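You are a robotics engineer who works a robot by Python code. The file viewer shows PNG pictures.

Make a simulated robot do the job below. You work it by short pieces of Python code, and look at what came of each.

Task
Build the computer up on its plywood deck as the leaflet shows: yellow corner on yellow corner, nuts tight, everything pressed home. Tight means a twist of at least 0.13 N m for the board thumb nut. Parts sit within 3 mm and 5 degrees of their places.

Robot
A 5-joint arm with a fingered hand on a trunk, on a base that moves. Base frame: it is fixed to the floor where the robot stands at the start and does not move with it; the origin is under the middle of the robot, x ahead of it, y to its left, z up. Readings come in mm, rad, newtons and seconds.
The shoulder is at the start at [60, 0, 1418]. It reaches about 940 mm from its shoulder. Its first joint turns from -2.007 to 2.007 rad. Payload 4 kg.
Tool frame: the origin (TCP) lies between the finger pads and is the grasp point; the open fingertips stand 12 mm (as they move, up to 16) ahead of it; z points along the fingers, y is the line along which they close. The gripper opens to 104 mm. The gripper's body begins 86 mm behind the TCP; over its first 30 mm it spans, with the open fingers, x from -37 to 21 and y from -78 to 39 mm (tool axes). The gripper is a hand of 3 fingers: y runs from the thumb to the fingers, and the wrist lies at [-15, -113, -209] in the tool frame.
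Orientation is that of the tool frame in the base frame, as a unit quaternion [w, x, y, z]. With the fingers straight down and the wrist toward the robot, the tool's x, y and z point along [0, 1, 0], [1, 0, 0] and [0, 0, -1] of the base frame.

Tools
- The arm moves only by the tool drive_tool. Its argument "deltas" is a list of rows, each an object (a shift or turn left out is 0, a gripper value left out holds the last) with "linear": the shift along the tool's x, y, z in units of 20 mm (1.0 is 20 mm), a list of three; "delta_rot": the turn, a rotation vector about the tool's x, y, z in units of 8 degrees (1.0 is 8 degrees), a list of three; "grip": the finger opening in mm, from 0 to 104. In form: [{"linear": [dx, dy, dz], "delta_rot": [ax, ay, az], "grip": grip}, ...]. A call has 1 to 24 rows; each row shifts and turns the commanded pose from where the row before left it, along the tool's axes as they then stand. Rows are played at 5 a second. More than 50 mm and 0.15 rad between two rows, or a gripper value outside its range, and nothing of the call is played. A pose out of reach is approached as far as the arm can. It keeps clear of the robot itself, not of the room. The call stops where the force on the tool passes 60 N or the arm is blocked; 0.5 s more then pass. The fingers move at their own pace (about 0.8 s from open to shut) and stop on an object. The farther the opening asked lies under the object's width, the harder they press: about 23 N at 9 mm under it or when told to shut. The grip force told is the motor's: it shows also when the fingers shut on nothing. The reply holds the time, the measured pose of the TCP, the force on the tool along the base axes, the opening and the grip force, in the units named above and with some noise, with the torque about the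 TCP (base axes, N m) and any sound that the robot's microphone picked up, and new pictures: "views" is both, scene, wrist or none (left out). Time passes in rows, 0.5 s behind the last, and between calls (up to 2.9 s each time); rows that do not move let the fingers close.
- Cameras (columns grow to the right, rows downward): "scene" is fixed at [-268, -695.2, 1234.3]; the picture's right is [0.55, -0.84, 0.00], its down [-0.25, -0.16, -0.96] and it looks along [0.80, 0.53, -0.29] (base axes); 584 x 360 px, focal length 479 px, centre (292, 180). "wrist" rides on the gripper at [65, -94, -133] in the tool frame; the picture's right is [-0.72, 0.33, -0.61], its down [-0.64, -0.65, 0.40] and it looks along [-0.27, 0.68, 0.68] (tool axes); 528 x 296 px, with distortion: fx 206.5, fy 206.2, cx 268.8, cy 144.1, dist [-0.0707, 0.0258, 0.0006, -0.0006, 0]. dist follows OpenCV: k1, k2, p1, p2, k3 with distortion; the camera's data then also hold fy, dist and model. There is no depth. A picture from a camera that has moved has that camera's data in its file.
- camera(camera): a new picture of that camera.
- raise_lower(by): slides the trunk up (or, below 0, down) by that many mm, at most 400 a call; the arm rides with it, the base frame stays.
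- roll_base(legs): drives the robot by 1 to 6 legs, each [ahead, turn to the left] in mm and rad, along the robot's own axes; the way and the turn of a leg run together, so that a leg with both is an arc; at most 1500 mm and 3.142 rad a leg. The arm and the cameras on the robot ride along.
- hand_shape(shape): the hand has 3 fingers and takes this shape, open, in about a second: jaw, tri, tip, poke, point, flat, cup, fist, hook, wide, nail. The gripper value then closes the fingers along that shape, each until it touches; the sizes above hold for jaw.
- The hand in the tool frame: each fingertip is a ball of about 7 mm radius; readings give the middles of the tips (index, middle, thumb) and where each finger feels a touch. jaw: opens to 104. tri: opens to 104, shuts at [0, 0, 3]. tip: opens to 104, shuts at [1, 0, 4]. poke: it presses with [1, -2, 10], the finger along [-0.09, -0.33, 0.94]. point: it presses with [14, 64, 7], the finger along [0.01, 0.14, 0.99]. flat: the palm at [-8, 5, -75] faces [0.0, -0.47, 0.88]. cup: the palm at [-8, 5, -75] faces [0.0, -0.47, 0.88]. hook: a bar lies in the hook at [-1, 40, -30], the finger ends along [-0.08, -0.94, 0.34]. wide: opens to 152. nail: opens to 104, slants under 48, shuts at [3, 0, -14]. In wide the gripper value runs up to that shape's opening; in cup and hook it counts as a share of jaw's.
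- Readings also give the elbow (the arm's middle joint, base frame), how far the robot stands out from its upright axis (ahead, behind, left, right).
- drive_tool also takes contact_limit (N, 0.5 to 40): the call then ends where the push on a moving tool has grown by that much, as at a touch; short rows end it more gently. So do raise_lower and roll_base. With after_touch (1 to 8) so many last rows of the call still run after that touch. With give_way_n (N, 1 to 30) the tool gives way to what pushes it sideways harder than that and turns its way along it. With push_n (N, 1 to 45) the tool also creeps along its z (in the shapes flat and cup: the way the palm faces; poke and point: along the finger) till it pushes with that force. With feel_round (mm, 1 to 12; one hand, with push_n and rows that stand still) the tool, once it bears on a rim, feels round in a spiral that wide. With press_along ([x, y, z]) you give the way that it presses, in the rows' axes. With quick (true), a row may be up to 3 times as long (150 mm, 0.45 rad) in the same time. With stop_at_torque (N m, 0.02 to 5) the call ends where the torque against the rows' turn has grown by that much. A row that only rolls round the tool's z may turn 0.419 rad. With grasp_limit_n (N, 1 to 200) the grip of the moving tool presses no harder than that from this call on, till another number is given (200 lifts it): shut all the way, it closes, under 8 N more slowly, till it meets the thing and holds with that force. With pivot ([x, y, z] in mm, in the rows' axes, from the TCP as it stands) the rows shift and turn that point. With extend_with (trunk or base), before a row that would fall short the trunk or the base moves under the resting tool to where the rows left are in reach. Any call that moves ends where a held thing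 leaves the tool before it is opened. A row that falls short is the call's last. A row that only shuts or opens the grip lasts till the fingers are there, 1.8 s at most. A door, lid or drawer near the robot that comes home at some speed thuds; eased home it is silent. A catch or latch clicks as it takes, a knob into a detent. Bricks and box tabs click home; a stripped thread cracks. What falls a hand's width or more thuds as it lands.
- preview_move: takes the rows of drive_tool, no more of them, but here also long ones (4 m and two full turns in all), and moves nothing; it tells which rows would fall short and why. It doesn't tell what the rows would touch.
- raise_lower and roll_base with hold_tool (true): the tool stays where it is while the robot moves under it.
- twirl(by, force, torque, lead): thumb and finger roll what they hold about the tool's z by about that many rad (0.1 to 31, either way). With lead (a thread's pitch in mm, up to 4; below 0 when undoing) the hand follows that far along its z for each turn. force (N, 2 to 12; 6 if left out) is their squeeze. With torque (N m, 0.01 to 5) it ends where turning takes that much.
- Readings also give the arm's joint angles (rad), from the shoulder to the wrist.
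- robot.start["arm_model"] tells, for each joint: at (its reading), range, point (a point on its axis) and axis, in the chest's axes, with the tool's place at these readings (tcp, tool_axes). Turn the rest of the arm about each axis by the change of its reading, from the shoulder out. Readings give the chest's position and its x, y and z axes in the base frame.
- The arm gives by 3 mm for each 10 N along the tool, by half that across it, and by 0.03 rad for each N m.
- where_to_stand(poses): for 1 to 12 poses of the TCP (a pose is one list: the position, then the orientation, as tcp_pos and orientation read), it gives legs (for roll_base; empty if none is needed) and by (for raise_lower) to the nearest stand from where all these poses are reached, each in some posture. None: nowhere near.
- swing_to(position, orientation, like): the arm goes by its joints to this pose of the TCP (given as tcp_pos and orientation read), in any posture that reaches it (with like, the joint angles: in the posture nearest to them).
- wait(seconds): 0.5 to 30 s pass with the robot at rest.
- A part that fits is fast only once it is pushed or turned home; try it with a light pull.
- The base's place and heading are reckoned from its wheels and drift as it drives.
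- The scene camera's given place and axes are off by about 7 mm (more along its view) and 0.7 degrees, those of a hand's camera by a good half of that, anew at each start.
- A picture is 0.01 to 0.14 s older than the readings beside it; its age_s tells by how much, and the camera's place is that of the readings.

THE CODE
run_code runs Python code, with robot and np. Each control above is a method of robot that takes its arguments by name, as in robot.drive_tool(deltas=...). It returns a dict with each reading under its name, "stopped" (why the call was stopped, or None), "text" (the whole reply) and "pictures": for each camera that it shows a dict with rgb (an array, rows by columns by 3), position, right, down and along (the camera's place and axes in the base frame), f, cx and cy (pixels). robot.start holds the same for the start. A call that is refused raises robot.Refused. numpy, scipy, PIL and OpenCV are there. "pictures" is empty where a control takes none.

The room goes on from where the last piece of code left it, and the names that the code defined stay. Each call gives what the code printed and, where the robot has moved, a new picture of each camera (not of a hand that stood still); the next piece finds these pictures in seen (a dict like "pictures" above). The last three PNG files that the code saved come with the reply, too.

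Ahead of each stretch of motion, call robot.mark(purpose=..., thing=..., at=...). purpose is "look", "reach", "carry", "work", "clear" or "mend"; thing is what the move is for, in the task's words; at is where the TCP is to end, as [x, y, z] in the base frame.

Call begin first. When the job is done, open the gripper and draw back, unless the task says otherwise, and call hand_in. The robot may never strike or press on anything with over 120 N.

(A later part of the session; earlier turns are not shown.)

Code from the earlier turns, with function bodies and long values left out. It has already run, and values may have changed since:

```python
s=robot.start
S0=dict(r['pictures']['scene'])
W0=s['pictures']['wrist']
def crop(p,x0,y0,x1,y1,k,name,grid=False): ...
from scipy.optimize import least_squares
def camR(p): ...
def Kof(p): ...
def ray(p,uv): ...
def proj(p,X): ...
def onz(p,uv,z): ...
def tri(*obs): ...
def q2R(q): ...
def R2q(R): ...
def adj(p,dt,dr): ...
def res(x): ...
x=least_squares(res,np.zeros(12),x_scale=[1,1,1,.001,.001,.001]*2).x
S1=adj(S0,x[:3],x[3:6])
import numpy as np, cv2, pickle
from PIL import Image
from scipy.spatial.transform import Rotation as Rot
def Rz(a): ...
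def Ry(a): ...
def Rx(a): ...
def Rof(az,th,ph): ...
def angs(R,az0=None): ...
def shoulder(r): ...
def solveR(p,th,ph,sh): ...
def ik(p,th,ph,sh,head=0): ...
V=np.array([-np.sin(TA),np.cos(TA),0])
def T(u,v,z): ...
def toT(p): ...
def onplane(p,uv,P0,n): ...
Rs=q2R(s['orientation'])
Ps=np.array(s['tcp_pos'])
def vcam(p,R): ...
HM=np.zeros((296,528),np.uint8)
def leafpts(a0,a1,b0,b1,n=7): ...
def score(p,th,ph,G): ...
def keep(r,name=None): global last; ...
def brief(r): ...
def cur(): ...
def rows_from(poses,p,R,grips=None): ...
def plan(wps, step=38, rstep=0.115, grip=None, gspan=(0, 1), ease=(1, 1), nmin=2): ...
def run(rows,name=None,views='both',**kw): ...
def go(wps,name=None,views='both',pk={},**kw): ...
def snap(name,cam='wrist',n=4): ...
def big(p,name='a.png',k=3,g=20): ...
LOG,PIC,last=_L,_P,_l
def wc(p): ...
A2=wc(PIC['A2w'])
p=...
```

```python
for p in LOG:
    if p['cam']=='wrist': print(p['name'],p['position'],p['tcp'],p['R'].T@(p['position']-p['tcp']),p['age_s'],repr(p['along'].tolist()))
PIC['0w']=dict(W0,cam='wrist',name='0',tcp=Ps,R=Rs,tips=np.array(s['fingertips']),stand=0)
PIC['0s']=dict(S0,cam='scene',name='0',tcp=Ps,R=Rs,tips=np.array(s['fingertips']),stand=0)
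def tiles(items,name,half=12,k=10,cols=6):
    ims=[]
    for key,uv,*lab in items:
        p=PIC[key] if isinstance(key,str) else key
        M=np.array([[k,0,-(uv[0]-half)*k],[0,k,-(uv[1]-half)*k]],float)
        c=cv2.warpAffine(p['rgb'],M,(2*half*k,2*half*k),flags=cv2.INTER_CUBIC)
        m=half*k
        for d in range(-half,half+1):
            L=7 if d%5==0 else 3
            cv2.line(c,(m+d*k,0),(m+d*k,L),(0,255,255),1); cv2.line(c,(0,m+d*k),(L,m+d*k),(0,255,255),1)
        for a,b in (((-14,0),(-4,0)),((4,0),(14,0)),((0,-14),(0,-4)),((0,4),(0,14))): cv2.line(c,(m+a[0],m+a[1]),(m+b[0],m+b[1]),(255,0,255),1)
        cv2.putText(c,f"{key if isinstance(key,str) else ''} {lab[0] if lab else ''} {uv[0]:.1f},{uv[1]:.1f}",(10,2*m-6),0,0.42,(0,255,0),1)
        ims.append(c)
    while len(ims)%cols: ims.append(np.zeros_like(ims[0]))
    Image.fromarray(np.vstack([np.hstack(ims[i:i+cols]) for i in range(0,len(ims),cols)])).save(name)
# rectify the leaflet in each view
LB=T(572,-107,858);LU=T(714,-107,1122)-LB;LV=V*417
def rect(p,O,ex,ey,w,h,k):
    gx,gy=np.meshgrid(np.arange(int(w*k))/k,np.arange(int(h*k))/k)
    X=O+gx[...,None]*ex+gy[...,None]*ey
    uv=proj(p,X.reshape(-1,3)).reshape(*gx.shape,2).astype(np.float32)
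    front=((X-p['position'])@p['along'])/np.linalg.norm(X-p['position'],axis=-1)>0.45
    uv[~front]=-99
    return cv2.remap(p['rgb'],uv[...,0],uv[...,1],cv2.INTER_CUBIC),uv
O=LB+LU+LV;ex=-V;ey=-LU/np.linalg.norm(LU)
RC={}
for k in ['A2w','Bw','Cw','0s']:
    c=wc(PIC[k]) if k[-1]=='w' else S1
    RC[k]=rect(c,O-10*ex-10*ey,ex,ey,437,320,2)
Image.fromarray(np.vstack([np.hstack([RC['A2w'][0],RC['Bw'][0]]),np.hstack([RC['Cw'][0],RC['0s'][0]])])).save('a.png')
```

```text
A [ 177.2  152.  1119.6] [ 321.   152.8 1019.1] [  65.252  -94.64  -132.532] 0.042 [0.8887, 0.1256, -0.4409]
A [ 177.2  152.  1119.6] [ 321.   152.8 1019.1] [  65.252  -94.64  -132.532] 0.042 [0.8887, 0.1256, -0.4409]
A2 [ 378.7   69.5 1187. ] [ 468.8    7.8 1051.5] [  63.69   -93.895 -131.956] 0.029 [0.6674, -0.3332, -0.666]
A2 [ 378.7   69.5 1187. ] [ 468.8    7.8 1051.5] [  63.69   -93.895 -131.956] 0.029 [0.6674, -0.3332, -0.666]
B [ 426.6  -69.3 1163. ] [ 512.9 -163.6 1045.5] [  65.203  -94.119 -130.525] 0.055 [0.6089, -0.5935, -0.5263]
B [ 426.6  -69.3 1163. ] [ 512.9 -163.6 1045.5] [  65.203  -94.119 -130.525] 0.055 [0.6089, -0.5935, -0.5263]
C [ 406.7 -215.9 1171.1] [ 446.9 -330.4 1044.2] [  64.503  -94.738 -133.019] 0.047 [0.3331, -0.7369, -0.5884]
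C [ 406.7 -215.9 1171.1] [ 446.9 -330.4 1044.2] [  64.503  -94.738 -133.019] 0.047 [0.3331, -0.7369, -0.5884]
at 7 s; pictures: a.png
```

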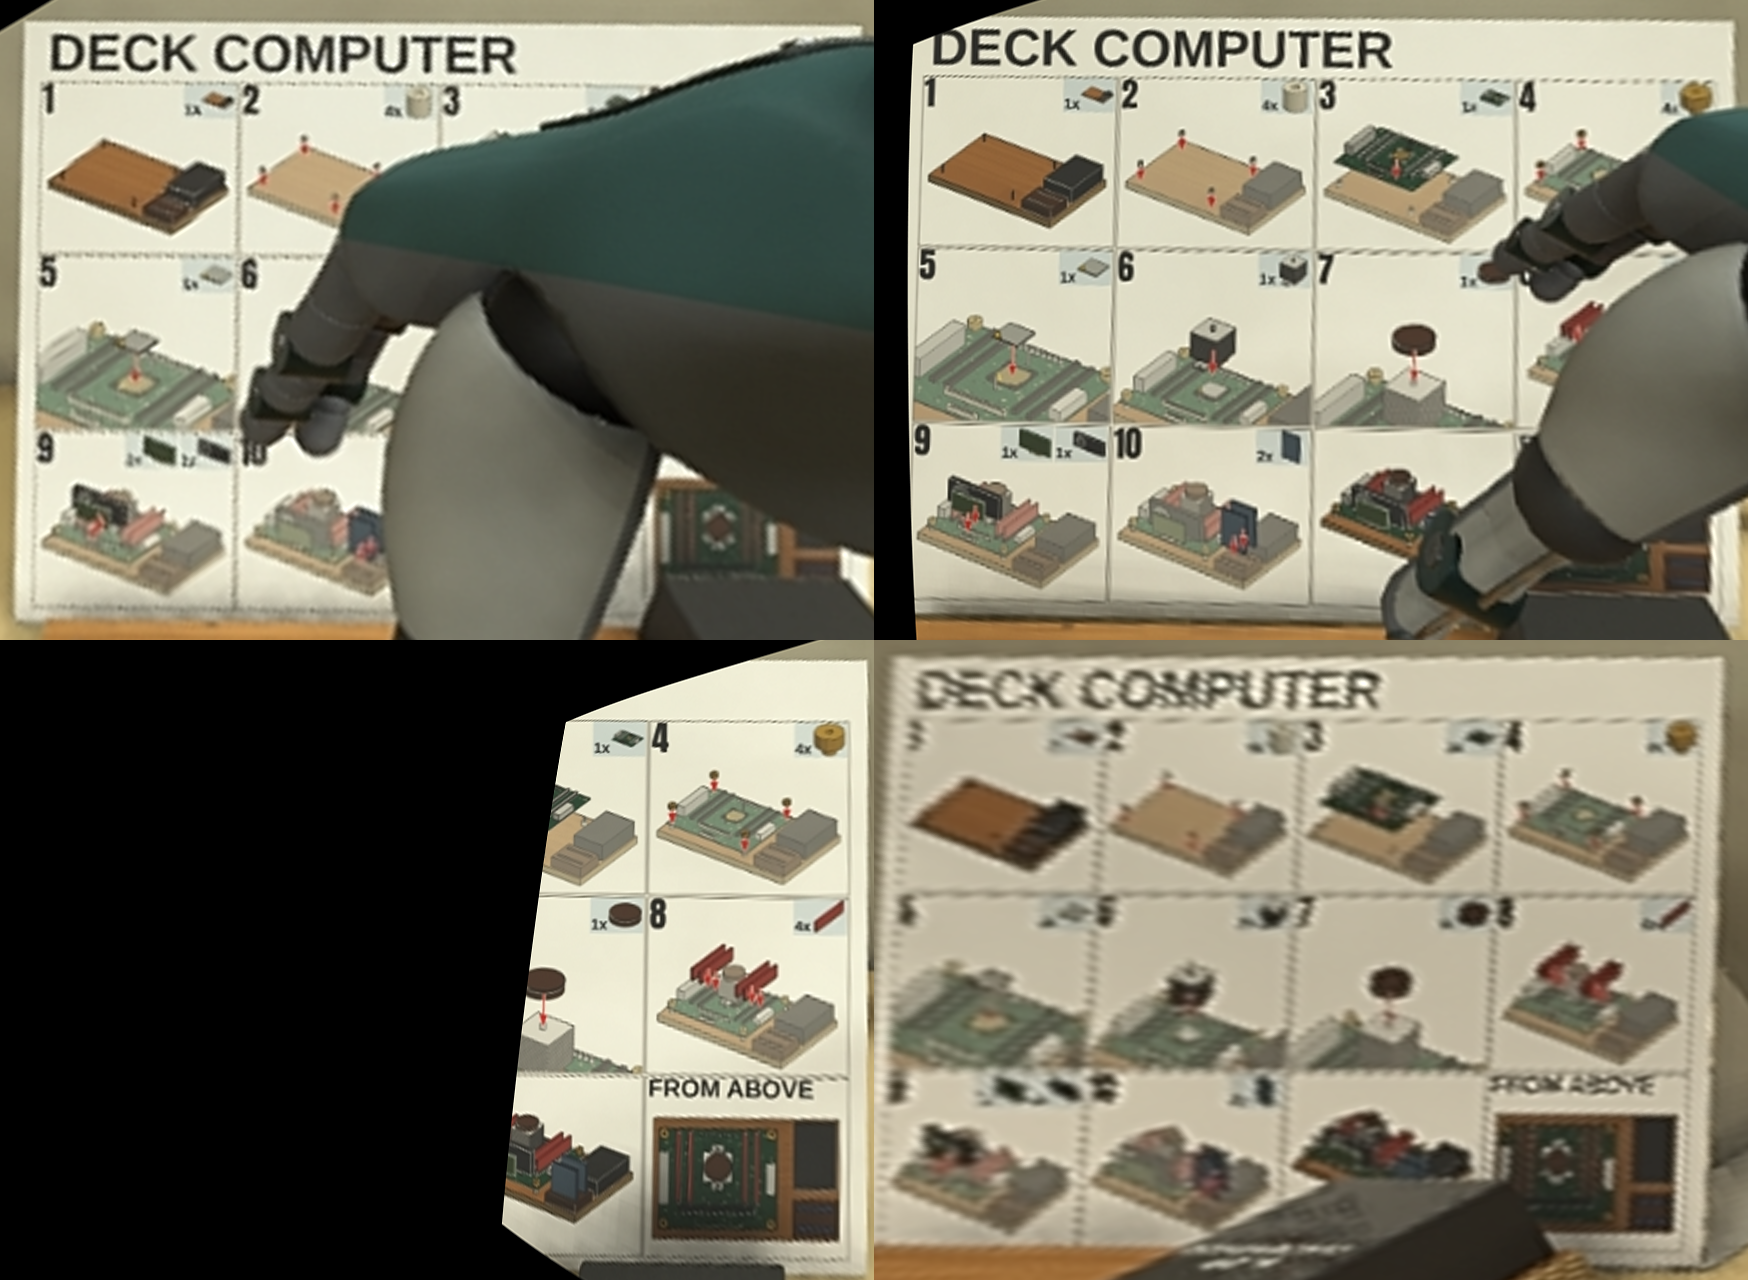

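```python
OBS={}  # name -> {pic:uv}
def gray(a): return cv2.cvtColor(a,cv2.COLOR_RGB2GRAY).astype(np.float32)
def valid(k):
    im,uv=RC[k]; ok=(uv[...,0]>2)&(uv[...,1]>2)&(uv[...,0]<PIC[k]['rgb'].shape[1]-3)&(uv[...,1]<PIC[k]['rgb'].shape[0]-3)
    if k[-1]=='w':
        hm=cv2.dilate(HM,np.ones((9,9),np.uint8)); ii=np.clip(uv.astype(int),0,[527,295]); ok&=hm[ii[...,1],ii[...,0]]==0
    ok[545:,600:]=False; ok[590:]=False
    return ok
VA={k:valid(k) for k in RC}
def sub(uv,x,y): return np.array([cv2.getRectSubPix(uv[...,i].copy(),(1,1),(x,y))[0,0] for i in(0,1)])
def match(a,b,x,y,h=32,sr=26):
    if y-h-sr<0 or x-h-sr<0 or y+h+sr>=640 or x+h+sr>=874: 
        sr=min(y-h,x-h,639-y-h,873-x-h)
        if sr<10: return None
    if not VA[a][y-h:y+h,x-h:x+h].all(): return None
    sg=2.5 if b=='0s' else 1.3
    A=cv2.GaussianBlur(gray(RC[a][0]),(0,0),sg)[y-h:y+h,x-h:x+h];B=cv2.GaussianBlur(gray(RC[b][0]),(0,0),1.2)[y-h-sr:y+h+sr,x-h-sr:x+h+sr]
    gx,gy=np.gradient(A); 
    if np.linalg.eigvalsh([[np.mean(gx*gx),np.mean(gx*gy)],[np.mean(gx*gy),np.mean(gy*gy)]])[0]<6: return None
    m=cv2.matchTemplate(B,A,cv2.TM_CCOEFF_NORMED); j,i=np.unravel_index(m.argmax(),m.shape)
    if m.max()<.88 or min(i,j)==0 or max(i,j)==2*sr: return None
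    dx=.5*(m[j,i-1]-m[j,i+1])/(m[j,i-1]-2*m[j,i]+m[j,i+1]);dy=.5*(m[j-1,i]-m[j+1,i])/(m[j-1,i]-2*m[j,i]+m[j+1,i])
    X,Y=x+i-sr+dx,y+j-sr+dy
    if not VA[b][int(Y)-h:int(Y)+h,int(X)-h:int(X)+h].all(): return None
    return X,Y
for y in range(50,590,55):
    for x_ in range(70,840,60):
        for a in ('Bw','Cw'):
            o={}
            for b in RC:
                if b!=a:
                    m=match(a,b,x_,y)
                    if m: o[b]=sub(RC[b][1],m[0]-.5,m[1]-.5)
            if o:
                o[a]=sub(RC[a][1],x_-.5,y-.5); OBS[f'L{x_}_{y}']=o; break
from collections import Counter
print(Counter(tuple(sorted(o)) for o in OBS.values()))
man={'hFR':{'A2w':(40.2,225.5),'Aw':(232.4,177.6),'0w':(277.2,188.5),'0s':(151.2,175.7)},
'hFL':{'Aw':(196,103),'0w':(242.5,121.5),'0s':(128.5,157)},
'hBR':{'A2w':(154.8,139.9),'Aw':(287,173.5),'0s':(216.2,165)},
'hBL':{'A2w':(55,73),'Aw':(249.5,115)},
'sFLt':{'A2w':(117.6,256.6),'0w':(315.5,229.3),'0s':(166.8,176)},
'sBLt':{'A2w':(205.6,160),'0w':(353.3,231.2),'0s':(235,164.8)},
'sp1':{'Cw':(218,287.7),'Bw':(344.8,283.5)},
'sp2':{'Cw':(330.4,228),'0s':(432,284.3)},
'n1':{'Cw':(228.3,208.4),'Bw':(340.5,221.3),'0s':(387,227.5)},
'n2':{'Cw':(259.6,202.2),'0s':(411,239.3)},
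'tFL':{'Aw':(170.5,93),'0w':(219,110.5),'0s':(110.5,162.5)},
'hsp':{'A2w':(127.2,54.8),'0s':(223,133.5)},
'ssd1a':{'Cw':(223.3,144.2),'0s':(418.6,182.2)},'ssd1b':{'Cw':(253.3,143.8),'0s':(442.6,190.3)},'ssd1c':{'Cw':(218,162.2),'0s':(416.7,204.6)},'ssd1d':{'Cw':(246.4,160.3),'0s':(440.3,212.8)},
'fh':{'Cw':(395.7,266.8),'0s':(423,332)},
'deckFL':{'A2w':(77.5,278),'Aw':(239.5,217),'0s':(152.7,185.7)},
}
tiles([(k,uv,n) for n,o in man.items() for k,uv in o.items()],'a.png',half=9,k=11,cols=9)
tp={}
it=[]
for k in ['0s','A2s','Bs','Cs']:
    p=PIC[k]; X=p['tips']@p['R'].T+p['tcp']
    for i,uv in enumerate(proj(S1,X)): it.append((k,uv,str(i)))
tiles(it,'b.png',half=10,k=12,cols=6)
```

```text
Counter({('0s', 'Bw'): 20, ('A2w', 'Bw'): 15, ('0s', 'A2w', 'Bw'): 14, ('0s', 'Cw'): 5, ('0s', 'Bw', 'Cw'): 2, ('Bw', 'Cw'): 2})
at 7 s; pictures: a.png, b.png
```

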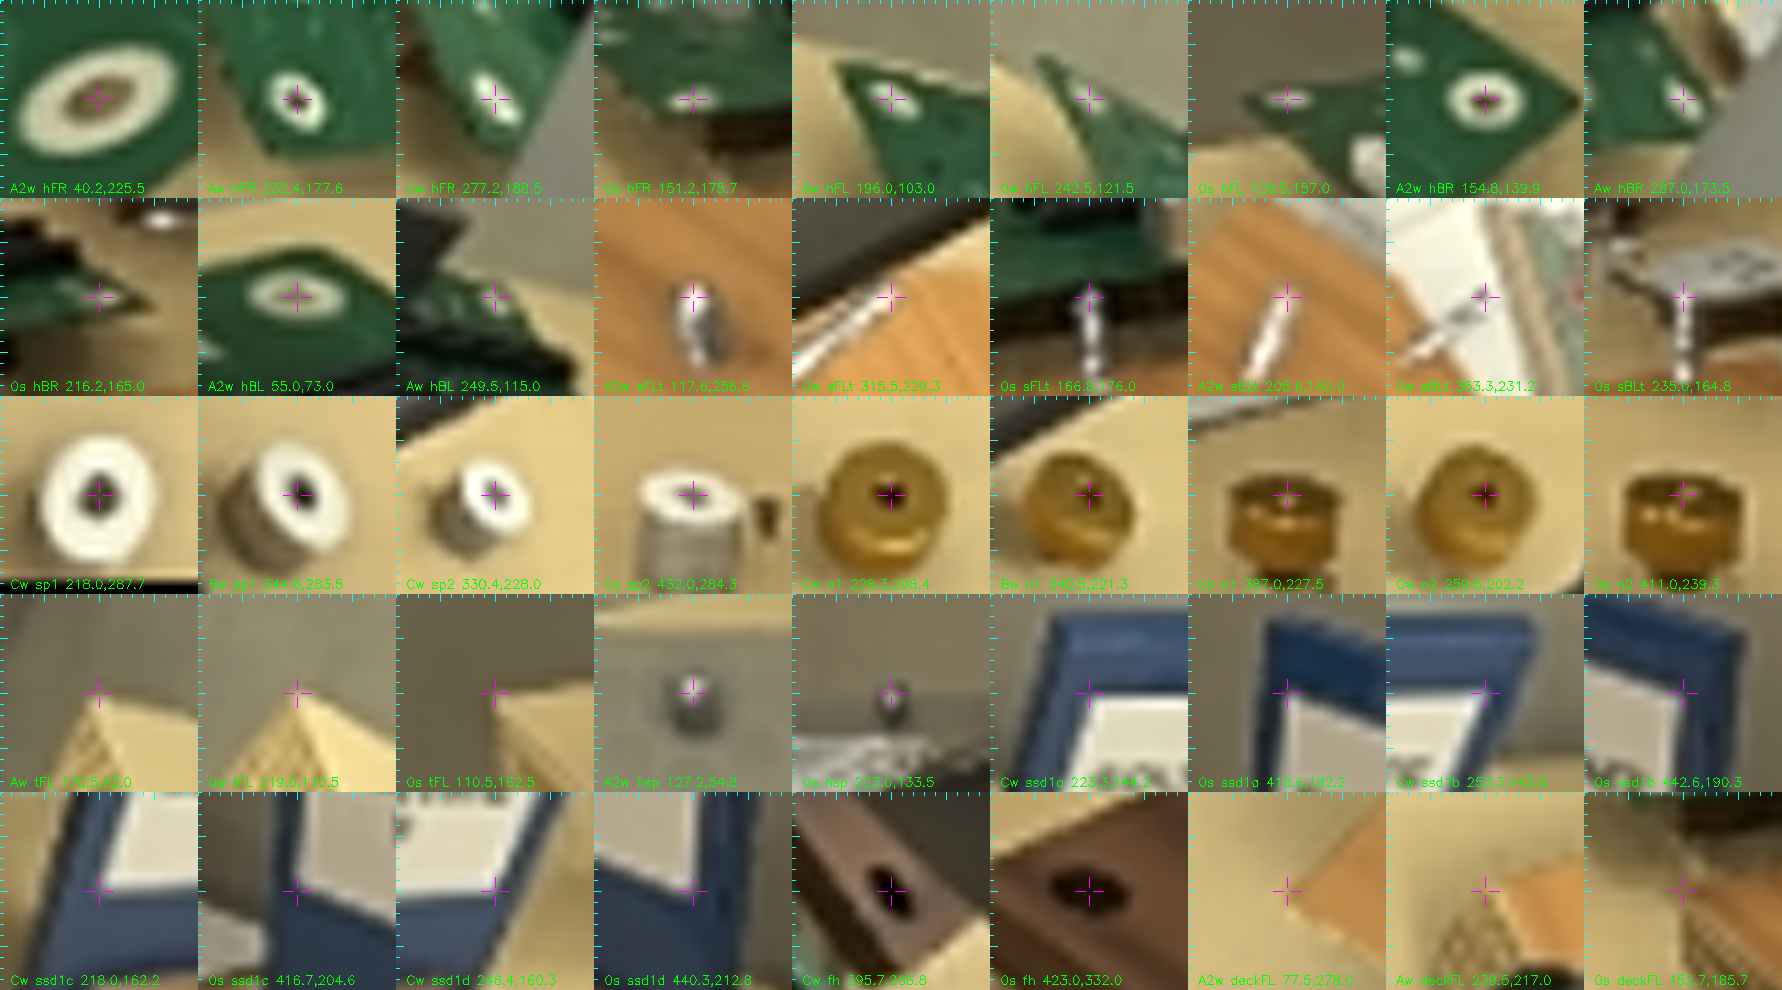

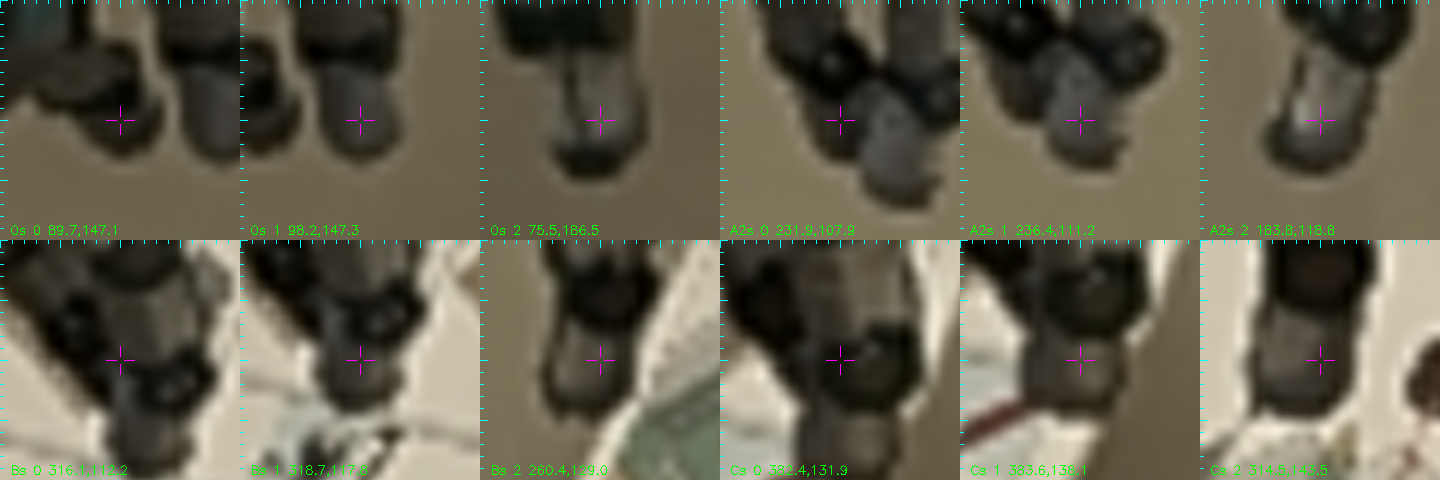

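```python
man['tFL']={'Aw':(170.3,93.5),'0w':(219,110.7),'0s':(110.7,163.4)}
man['deckFL']={'A2w':(77.3,279.3),'Aw':(239.7,216.5),'0s':(152.7,185.7)}
man['hBL']={'A2w':(55,72.8)}
man['hBR']={'A2w':(154.8,140.1),'Aw':(287,173.7)}
man['hFR']['Aw']=(232.4,177.8)
for n,o in man.items():
    if len(o)>1: OBS[n]={k:np.array(v,float) for k,v in o.items()}
NOMP=np.array([64.8,-94.3,-132.7]); NOMR=np.array([[-0.719,0.327,-0.613],[-0.6405,-0.6535,0.403],[-0.269,0.683,0.6795]]); a_,_,b_=np.linalg.svd(NOMR); NOMR=a_@b_
def orth(M): a,_,b=np.linalg.svd(M); return a@b
def tcp_of(p):
    R=orth(camR(p)).T@NOMR; return np.array(p['position'])-R@NOMP,R
from scipy.sparse import lil_matrix
XS=x[:6].copy();XW=x[6:].copy()
tipobs=[('0',0,(89.7,147.1)),('0',1,(98.2,147.4)),('A2',1,(236.6,112)),('B',1,(318.6,117.9)),('C',1,(385,138.8))]
def BA(OBS,sig_t=.3,sig_r=.0008,verbose=True):
    names=list(OBS); views=sorted({k for o in OBS.values() for k in o if k[-1]=='w'})
    def cams(z):
        C={'0s':adj(PIC['0s'],z[:3],z[3:6]/1000)}
        for i,k in enumerate(views):
            d=z[12+6*i:18+6*i]; C[k]=adj(PIC[k],z[6:9]+d[:3],(z[9:12]+d[3:])/1000)
        return C
    n0=12+6*len(views)
    z0=np.r_[XS[:3],XS[3:]*1000,XW[:3],XW[3:]*1000,np.zeros(6*len(views))]
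    C=cams(z0); X0=np.array([tri(*[(C[k],uv) for k,uv in OBS[n].items()])[0] for n in names])
    idx={k:[i for i,n in enumerate(names) if k in OBS[n]] for k in C}; uvs={k:np.array([OBS[names[i]][k] for i in idx[k]]) for k in C}
    def f(z):
        C=cams(z);X=z[n0:].reshape(-1,3);o=[]
        for k in C: o.append(((proj(C[k],X[idx[k]])-uvs[k])/0.25).ravel())
        for k,i,uv in tipobs:
            P,R=tcp_of(PIC[k+'w']); o.append((proj(C['0s'],P+R@PIC[k+'w']['tips'][i])-uv)/0.6)
        o+=[z[:3]/7,z[3:6]/12,z[6:9]/4,z[9:12]/7,(z[12:n0].reshape(-1,6)/np.r_[[sig_t]*3,[sig_r*1000]*3]).ravel()]
        return np.concatenate(o)
    sol=least_squares(f,np.r_[z0,X0.ravel()],loss='soft_l1'); z=sol.x; C=cams(z); X=z[n0:].reshape(-1,3)
    cov=np.linalg.inv(sol.jac.T@sol.jac); sd=np.sqrt(np.diag(cov))
    if verbose:
        print('scene',z[:6],'+-',sd[:6]);print('wrist',z[6:12],'+-',sd[6:12]); 
        for i,k in enumerate(views): print(k,z[12+6*i:18+6*i].round(2),'rms',np.sqrt(np.mean((proj(C[k],X[idx[k]])-uvs[k])**2)).round(2),len(idx[k]))
        print('scene rms',np.sqrt(np.mean((proj(C['0s'],X[idx['0s']])-uvs['0s'])**2)))
    return z,C,dict(zip(names,X)),dict(zip(names,sd[n0:].reshape(-1,3)))
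z,C,PT,SD=BA(OBS)
for n in PT:
    if n[0]!='L': print(n,toT(PT[n]).round(1),SD[n].round(1),[np.round(proj(C[k],PT[n])-uv,1).tolist() for k,uv in OBS[n].items()])
```

```text
scene [ 3.312  7.812  1.793 13.338 10.961  1.02 ] +- [2.563 3.027 2.154 3.292 2.501 2.126]
wrist [ 2.416 -1.263 -4.902  1.3    3.897 13.117] +- [1.31  1.176 0.73  2.217 1.787 2.317]
0w [-0.04 -0.27  0.05 -0.53  0.11  0.28] rms 0.26 5
A2w [-0.12 -0.19  0.28 -0.34  0.42 -0.55] rms 0.05 35
Aw [ 0.07  0.34 -0.06  0.93 -0.06  0.24] rms 0.14 5
Bw [ 0.71  0.54 -0.93  0.46 -0.69  0.56] rms 0.06 55
Cw [-0.24 -0.15  0.07 -0.25  0.14 -0.49] rms 0.1 18
scene rms 0.1081012120125435
hFR [343.  362.  883.5] [1.3 1.8 1.2] [[0.0, 0.0], [-0.1, 0.0], [-0.0, -0.0], [0.0, -0.2]]
hFL [344.3 567.9 883.5] [2.7 3.3 1.8] [[0.2, 0.1], [-0.3, -0.0], [-0.0, -0.1]]
hBR [512.3 361.1 882.7] [2.2 1.8 1.8] [[-0.0, -0.0], [0.0, 0.0]]
sFLt [352.5 270.8 904.3] [1.2 1.4 1.1] [[0.1, 0.1], [-0.0, -0.8], [0.3, 0.1]]
sBLt [521.3 269.4 903.1] [1.8 1.4 1.3] [[-0.0, -0.1], [0.2, -0.0], [-0.1, 0.5]]
sp1 [ 508.3 -117.9  869.4] [1.5 1.  1.9] [[-0.1, -0.1], [0.0, 0.1]]
sp2 [ 527.9 -344.7  871.8] [1.7 1.2 1.2] [[0.0, -0.0], [-0.0, 0.0]]
n1 [ 612.1 -164.1  874.5] [1.8 0.9 1.2] [[-0.0, -0.1], [0.1, -0.0], [-0.1, 0.1]]
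n2 [ 611.4 -224.   874.5] [1.9 1.  1.2] [[0.0, -0.0], [-0.0, 0.0]]
tFL [306.7 619.  859.1] [3.1 3.9 2. ] [[-0.3, 0.0], [0.0, 0.1], [0.1, -0.2]]
hsp [603.7 510.  927.8] [3.1 2.6 2.2] [[0.1, -0.1], [-0.2, 0.1]]
ssd1a [ 689.7 -161.5  947.3] [2.1 1.  1.2] [[-0.0, 0.1], [0.1, -0.1]]
ssd1b [ 689.  -218.   947.3] [2.1 1.1 1.1] [[0.0, -0.2], [-0.1, 0.1]]
ssd1c [ 689.3 -161.8  902.9] [2.1 1.  1.3] [[-0.1, 0.3], [0.2, -0.2]]
ssd1d [ 688.6 -218.   904.4] [2.1 1.1 1.3] [[0.1, -0.4], [-0.2, 0.2]]
fh [ 420.8 -424.7  881.1] [1.6 1.4 1.3] [[-0.0, 0.2], [0.1, -0.1]]
deckFL [322.6 291.4 881. ] [1.1 1.5 1.3] [[-0.1, -0.1], [0.2, 0.2], [-0.6, 0.1]]
at 7 s; pictures: none, as the robot has not moved
```

```python
XS=np.r_[z[:3],z[3:6]/1000];XW=np.r_[z[6:9],z[9:12]/1000]
def cal(p):
    if isinstance(p,str): p=PIC[p]
    return adj(p,XW[:3],XW[3:]) if 'dist' in p else adj(p,XS[:3],XS[3:])
P_,R_=tcp_of(PIC['Cw']); print(proj(cal('Cw'),PIC['Cw']['tips']@R_.T+P_))
crop(PIC['0s'],0,230,200,360,6,'a.png',10)
crop(PIC['0w'],0,0,260,296,4,'b.png',20)
A2=cal('A2w')
for n,uv,zz in [('sp3',(152.8,106.3),871),('sp4',(161.8,62),871),('cpuL',(158.5,117),875),('cpuB',(173,107),875),('cpuR',(188,117.7),875),('cpuF',(175.5,128),875),('hs1',(105.5,49.5),920),('hs2',(137.5,49.5),920),('hs3',(148,65),920),('hs4',(116.5,66.5),920),('tab',(135,92),869),('skL',(40,123.5),884),('skB',(68.5,111),884),('skR',(88.5,124.5),884),('skF',(62,137.5),884),('pinF',(37.5,138.5),883),('pinB',(89.8,114),883),('fan1',(143,172),872),('fan2',(122,187),872),('tabBL',(147,42),859)]:
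    print(n,toT(onz(A2,uv,zz)).round(1))
print(toT(onz(cal('Bw'),(225.7,278),903.5)),toT(onz(cal('0s'),(202.5,203.3),903.5)))
```

```text
[[275.242 138.134]
 [286.722 148.465]
 [229.545 251.658]]
sp3 [580.2 425.6 871. ]
sp4 [710.9 518.6 871. ]
cpuL [563.  397.1 875. ]
cpuB [604.6 398.  875. ]
cpuR [602.9 359.6 875. ]
cpuF [563.5 358.5 875. ]
hs1 [590.8 546.1 920. ]
hs2 [641.7 523.8 920. ]
hs3 [619.9 477.1 920. ]
hs4 [570.2 499.2 920. ]
tab [587.1 475.4 869. ]
skL [431.8 483.7 884. ]
skB [469.7 484.5 884. ]
skR [469.3 446.9 884. ]
skF [431.9 447.8 884. ]
pinF [414.4 464.  883. ]
pinB [485.6 463.8 883. ]
fan1 [459.9 335.9 872. ]
fan2 [424.7 339.6 872. ]
tabBL [761.7 610.2 859. ]
[521.395  62.97  903.5  ] [351.117  66.161 903.5  ]
at 7 s; pictures: a.png, b.png
```

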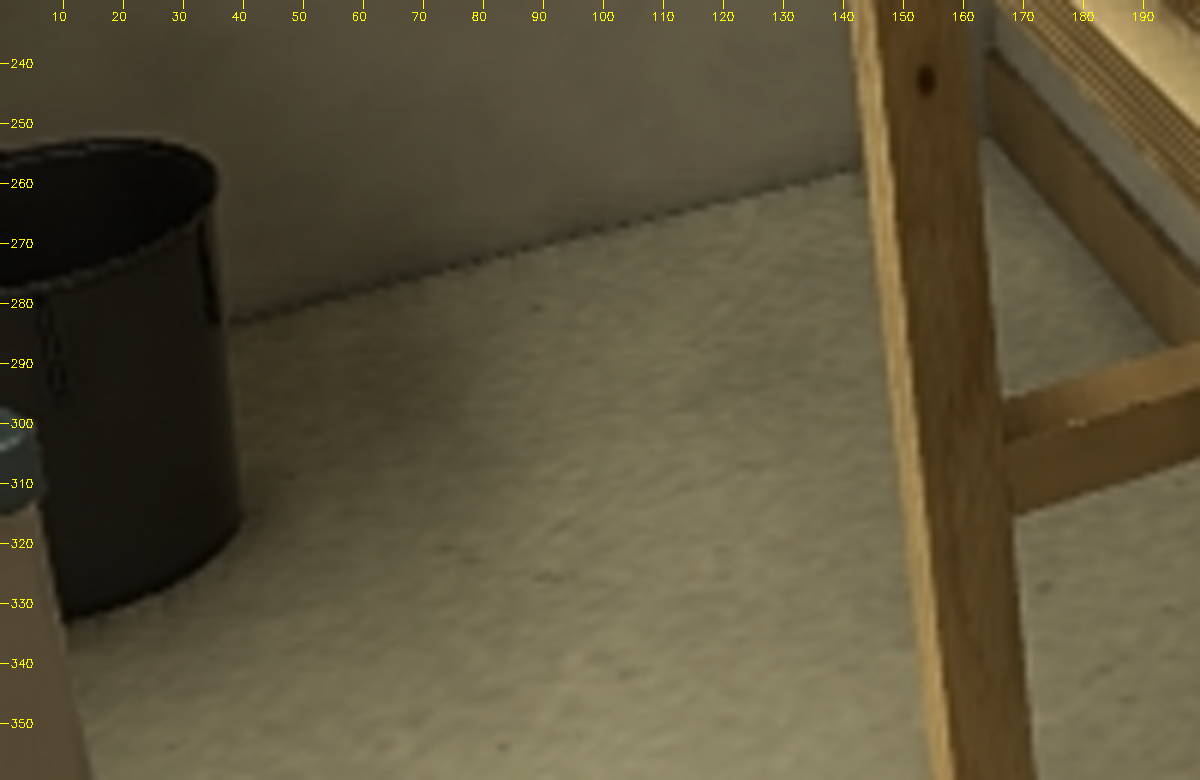

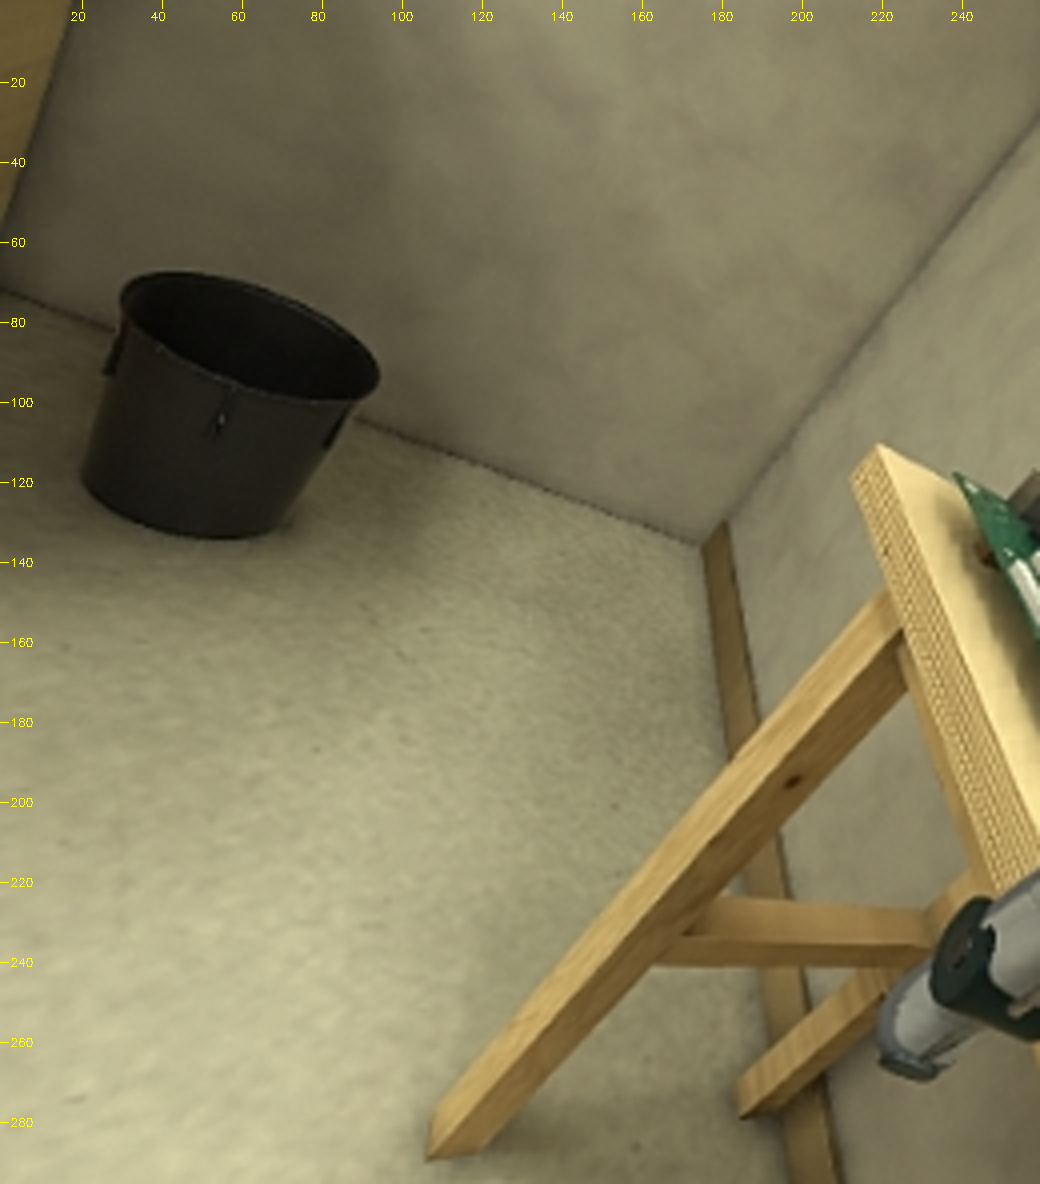

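```python
S=cal('0s');Cc=cal('Cw');Bc=cal('Bw')
def tt(*a):
    X,e=tri(*[(cal(k),uv) for k,uv in a]); return toT(X).round(1),[q.tolist() for q in e]
print('mem1 far',tt(('0s',(314,224.7)),('Cw',(265,293))))
print('mem2 far',tt(('0s',(328,233)),('Cw',(291.3,280))))
print('mem3 far',tt(('0s',(343.5,241.7)),('Cw',(312.5,270))))
print('gfx far',tt(('0s',(390.3,245.3)),('Cw',(347,244.3))),tt(('0s',(384.3,241.8)),('Cw',(342,246.5))))
print('snd far',tt(('0s',(402.7,273)),('Cw',(374,253.5))))
print('psu',tt(('0s',(323,195)),('Cw',(170,259.7)),('Bw',(319,245.5))),tt(('0s',(301,184)),('Bw',(267,248))))
for n,uv,zz in [('m1n',(247,241.3),897),('m2n',(259,251),897),('m3n',(272.3,261.5),897),('m4n',(286,272),897),('psuFL',(244,194.7),922),('psuFR',(264.8,207.6),922),('bayFL',(200,211),908),('bayFR',(219.5,226.5),908),('bayBR',(256,218.5),908),('bayBL',(233.5,204),908),('n3',(438,252.3),874.5),('n4',(468.5,267.3),874.5)]:
    print(n,toT(onz(S,uv,zz)).round(1))
crop(PIC['Bw'],300,190,440,296,10,'a.png',10)
crop(PIC['Cs'],200,0,420,160,6,'b.png',10)
```

```text
mem1 far (array([ 468.4, -151.1,  912.2]), [[5.4, -1.6], [-1.2, 9.8]])
mem2 far (array([ 468.4, -189.6,  912.1]), [[5.6, -2.0], [-0.8, 8.8]])
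mem3 far (array([ 468.8, -226.8,  911.4]), [[5.0, -2.1], [-0.5, 7.0]])
gfx far (array([ 483.9, -300.7,  927.3]), [[-0.1, 0.1], [-0.0, -0.1]]) (array([ 484. , -288.4,  927.9]), [[-0.0, 0.0], [-0.0, -0.0]])
snd far (array([ 455.7, -354. ,  916.1]), [[0.0, -0.0], [-0.0, -0.0]])
psu (array([542.1, -63.1, 921.9]), [[0.5, -0.3], [-0.5, -0.6], [0.2, 1.3]]) (array([543.6,  13.2, 922.6]), [[0.6, -0.3], [-0.3, 1.1]])
m1n [ 348.8 -118.6  897. ]
m2n [ 347.9 -159.6  897. ]
m3n [ 347.3 -200.4  897. ]
m4n [ 347.3 -238.   897. ]
psuFL [416.5  19.5 922. ]
psuFR [415.6 -60.8 922. ]
bayFL [327.2  20.4 908. ]
bayFR [326.9 -63.3 908. ]
bayBR [394.6 -66.2 908. ]
bayBL [393.7  19.3 908. ]
n3 [ 611.1 -283.5  874.5]
n4 [ 609.9 -343.6  874.5]
at 7 s; pictures: a.png, b.png
```

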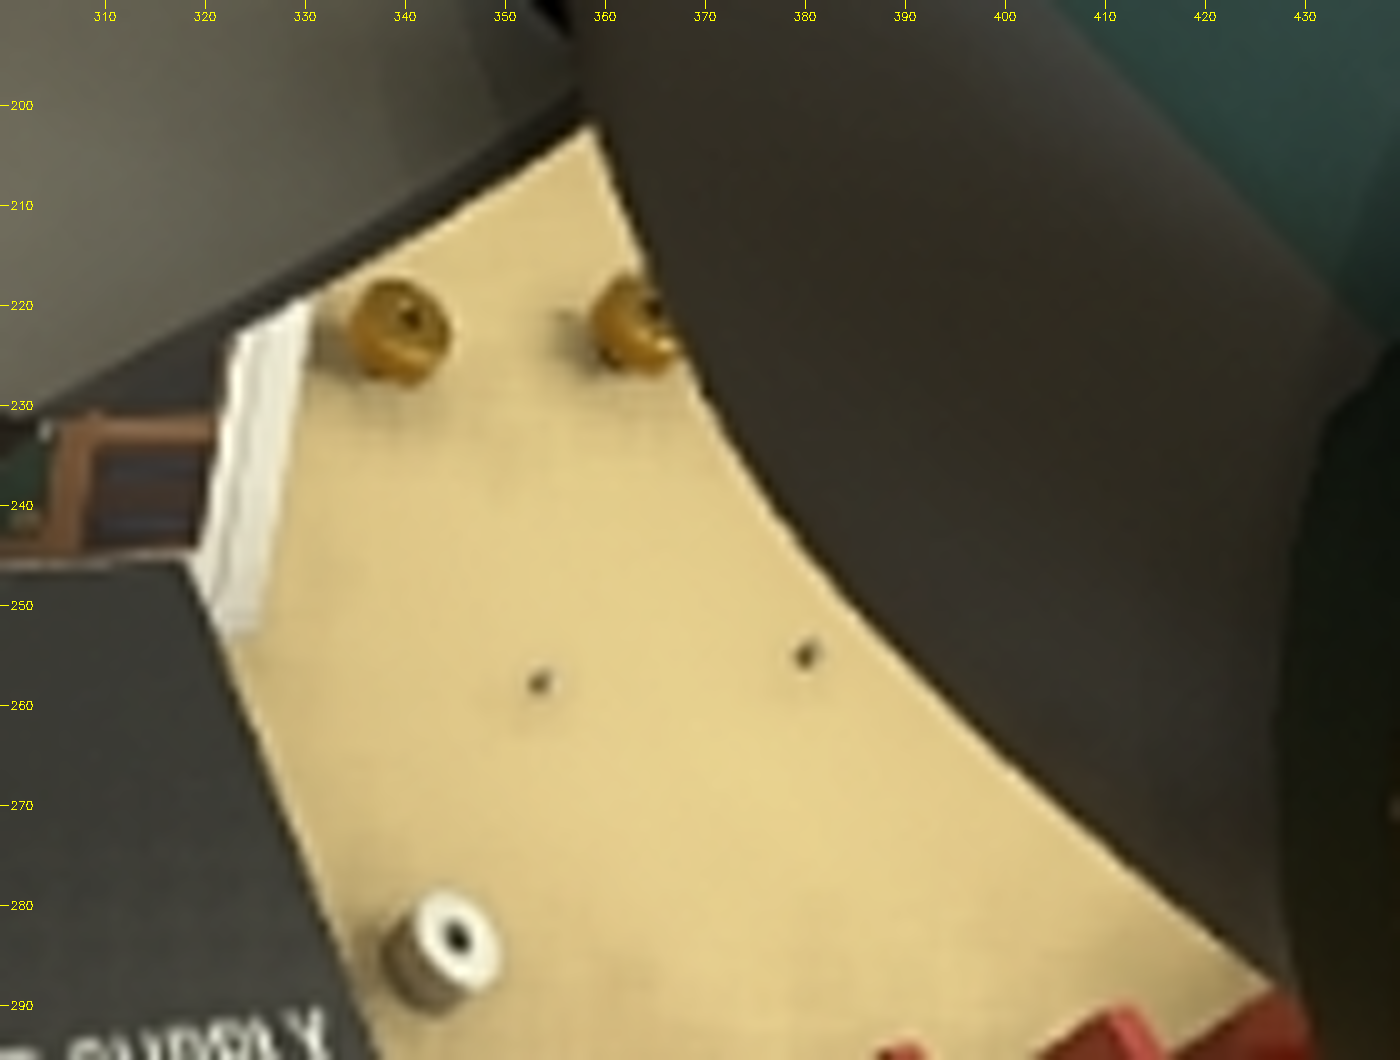

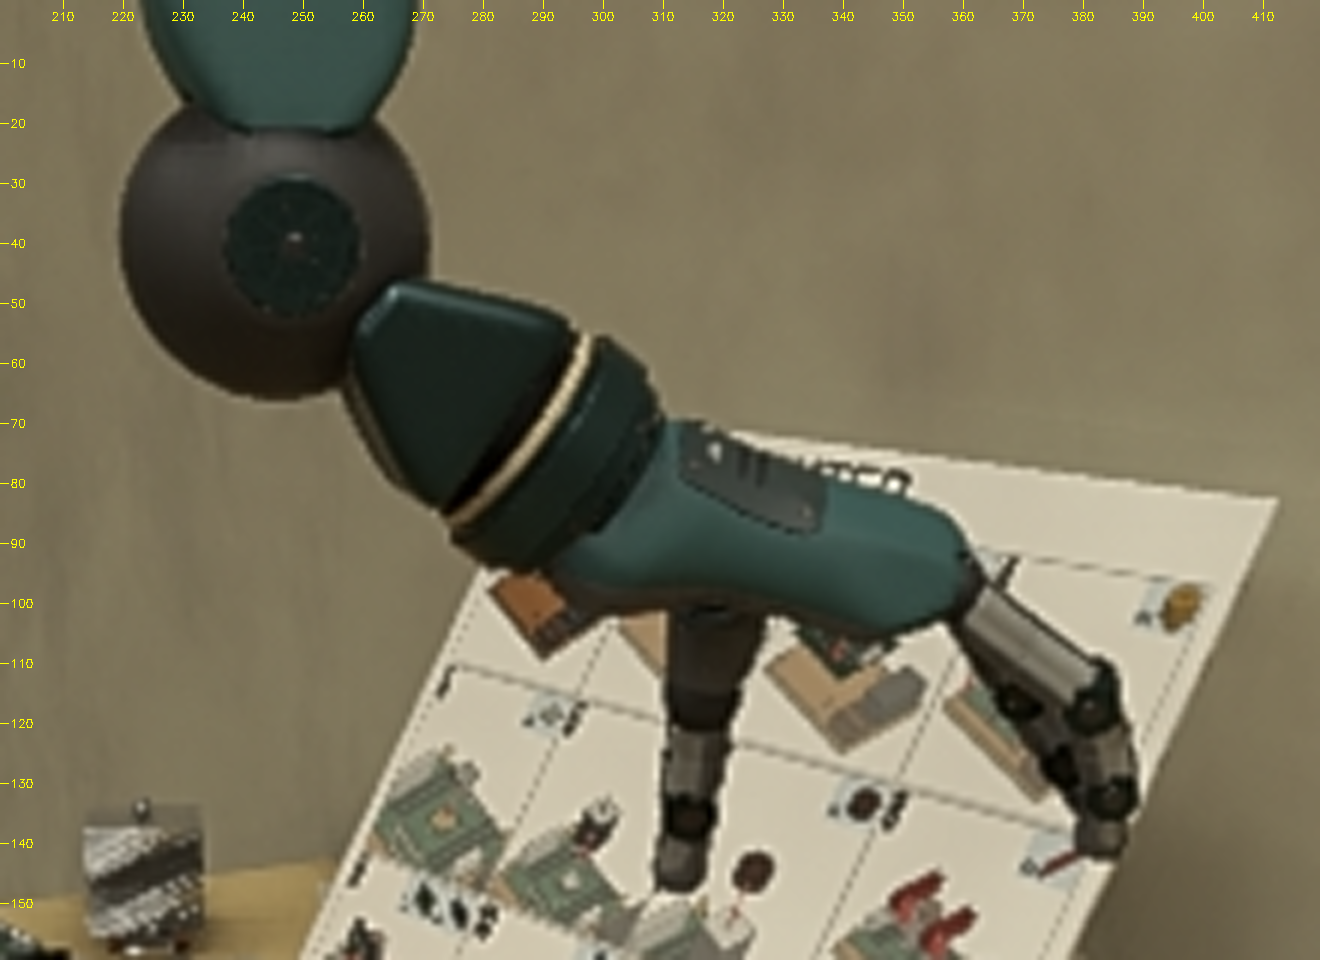

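```python
print('mem2 far',tt(('0s',(328,233)),('Cw',(265,293))),'mem3 far',tt(('0s',(343.5,241.7)),('Cw',(291.3,280))))
def true_pose():
    p=robot.camera(camera='wrist')['pictures']['wrist']; return tcp_of(p)
def cur():
    P,R=true_pose(); return P,R,angs(R,last['robot x, y, heading'][2]-last['joint angles'][0])
def go(wps,name=None,views='both',pk={},**kw):
    rows,poses=plan(wps,**pk); r=run(rows,name,views,**kw); P,R=true_pose()
    print('   rows',len(rows),'at',toT(P).round(1),'err',toT(P-poses[-1][0]).round(1),np.rad2deg(toT(Rot.from_matrix(R@poses[-1][1].T).as_rotvec())).round(2)); return r
robot.mark(purpose='reach',thing='spacer',at=list(T(528,-345,870)))
r=keep(robot.hand_shape(shape='tip')); brief(r); print(r['fingertips'])
r=go([(T(535,-270,1010),48,10),(T(528,-344,915),53,0)],'D',pk=dict(grip=30))
print(r['fingertips'],r['joint angles'])
big(snap('D')); snap('D','scene'); crop(PIC['Ds'],330,100,520,320,5,'b.png',10)
```

```text
mem2 far (array([ 477.6, -163.5,  896.6]), [[0.1, -0.0], [-0.0, 0.1]]) mem3 far (array([ 477.5, -204.6,  896.9]), [[0.1, -0.0], [-0.0, 0.1]])
t 7.9 T [ 540.4 -129.3 1045.4] az,th,ph [-20.9  37.7  28.1] F [ 0.1  0.3 -0.6] M [ 0.01  0.   -0.02] gap 103.7 gf 0.1  
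[[1.0, 57.3, 2.9], [-9.4, -4.3, -46.2], [-0.2, -58.9, 1.3]]
t 10.2 T [ 529.3 -343.   915.5] az,th,ph [-39.2  53.2  -0.3] F [-0.5  1.  -0.1] M [-0.02  0.01  0.02] gap 34.5 gf 5.0  
   | joints allow a turn about the tool's z of: [0.0, 0.0]
   rows 9 at [ 529.7 -345.4  914.6] err [ 1.7 -1.4 -0.4] [-0.05  0.13  0.18]
[[0.6, 20.4, 3.6], [-9.0, -4.4, -47.7], [0.1, -22.1, 2.5]] [1.086, 1.365, 0.0, 1.459, 0.0, -0.326, -0.002]
at 10 s; pictures: scene, wrist, a.png, b.png
```

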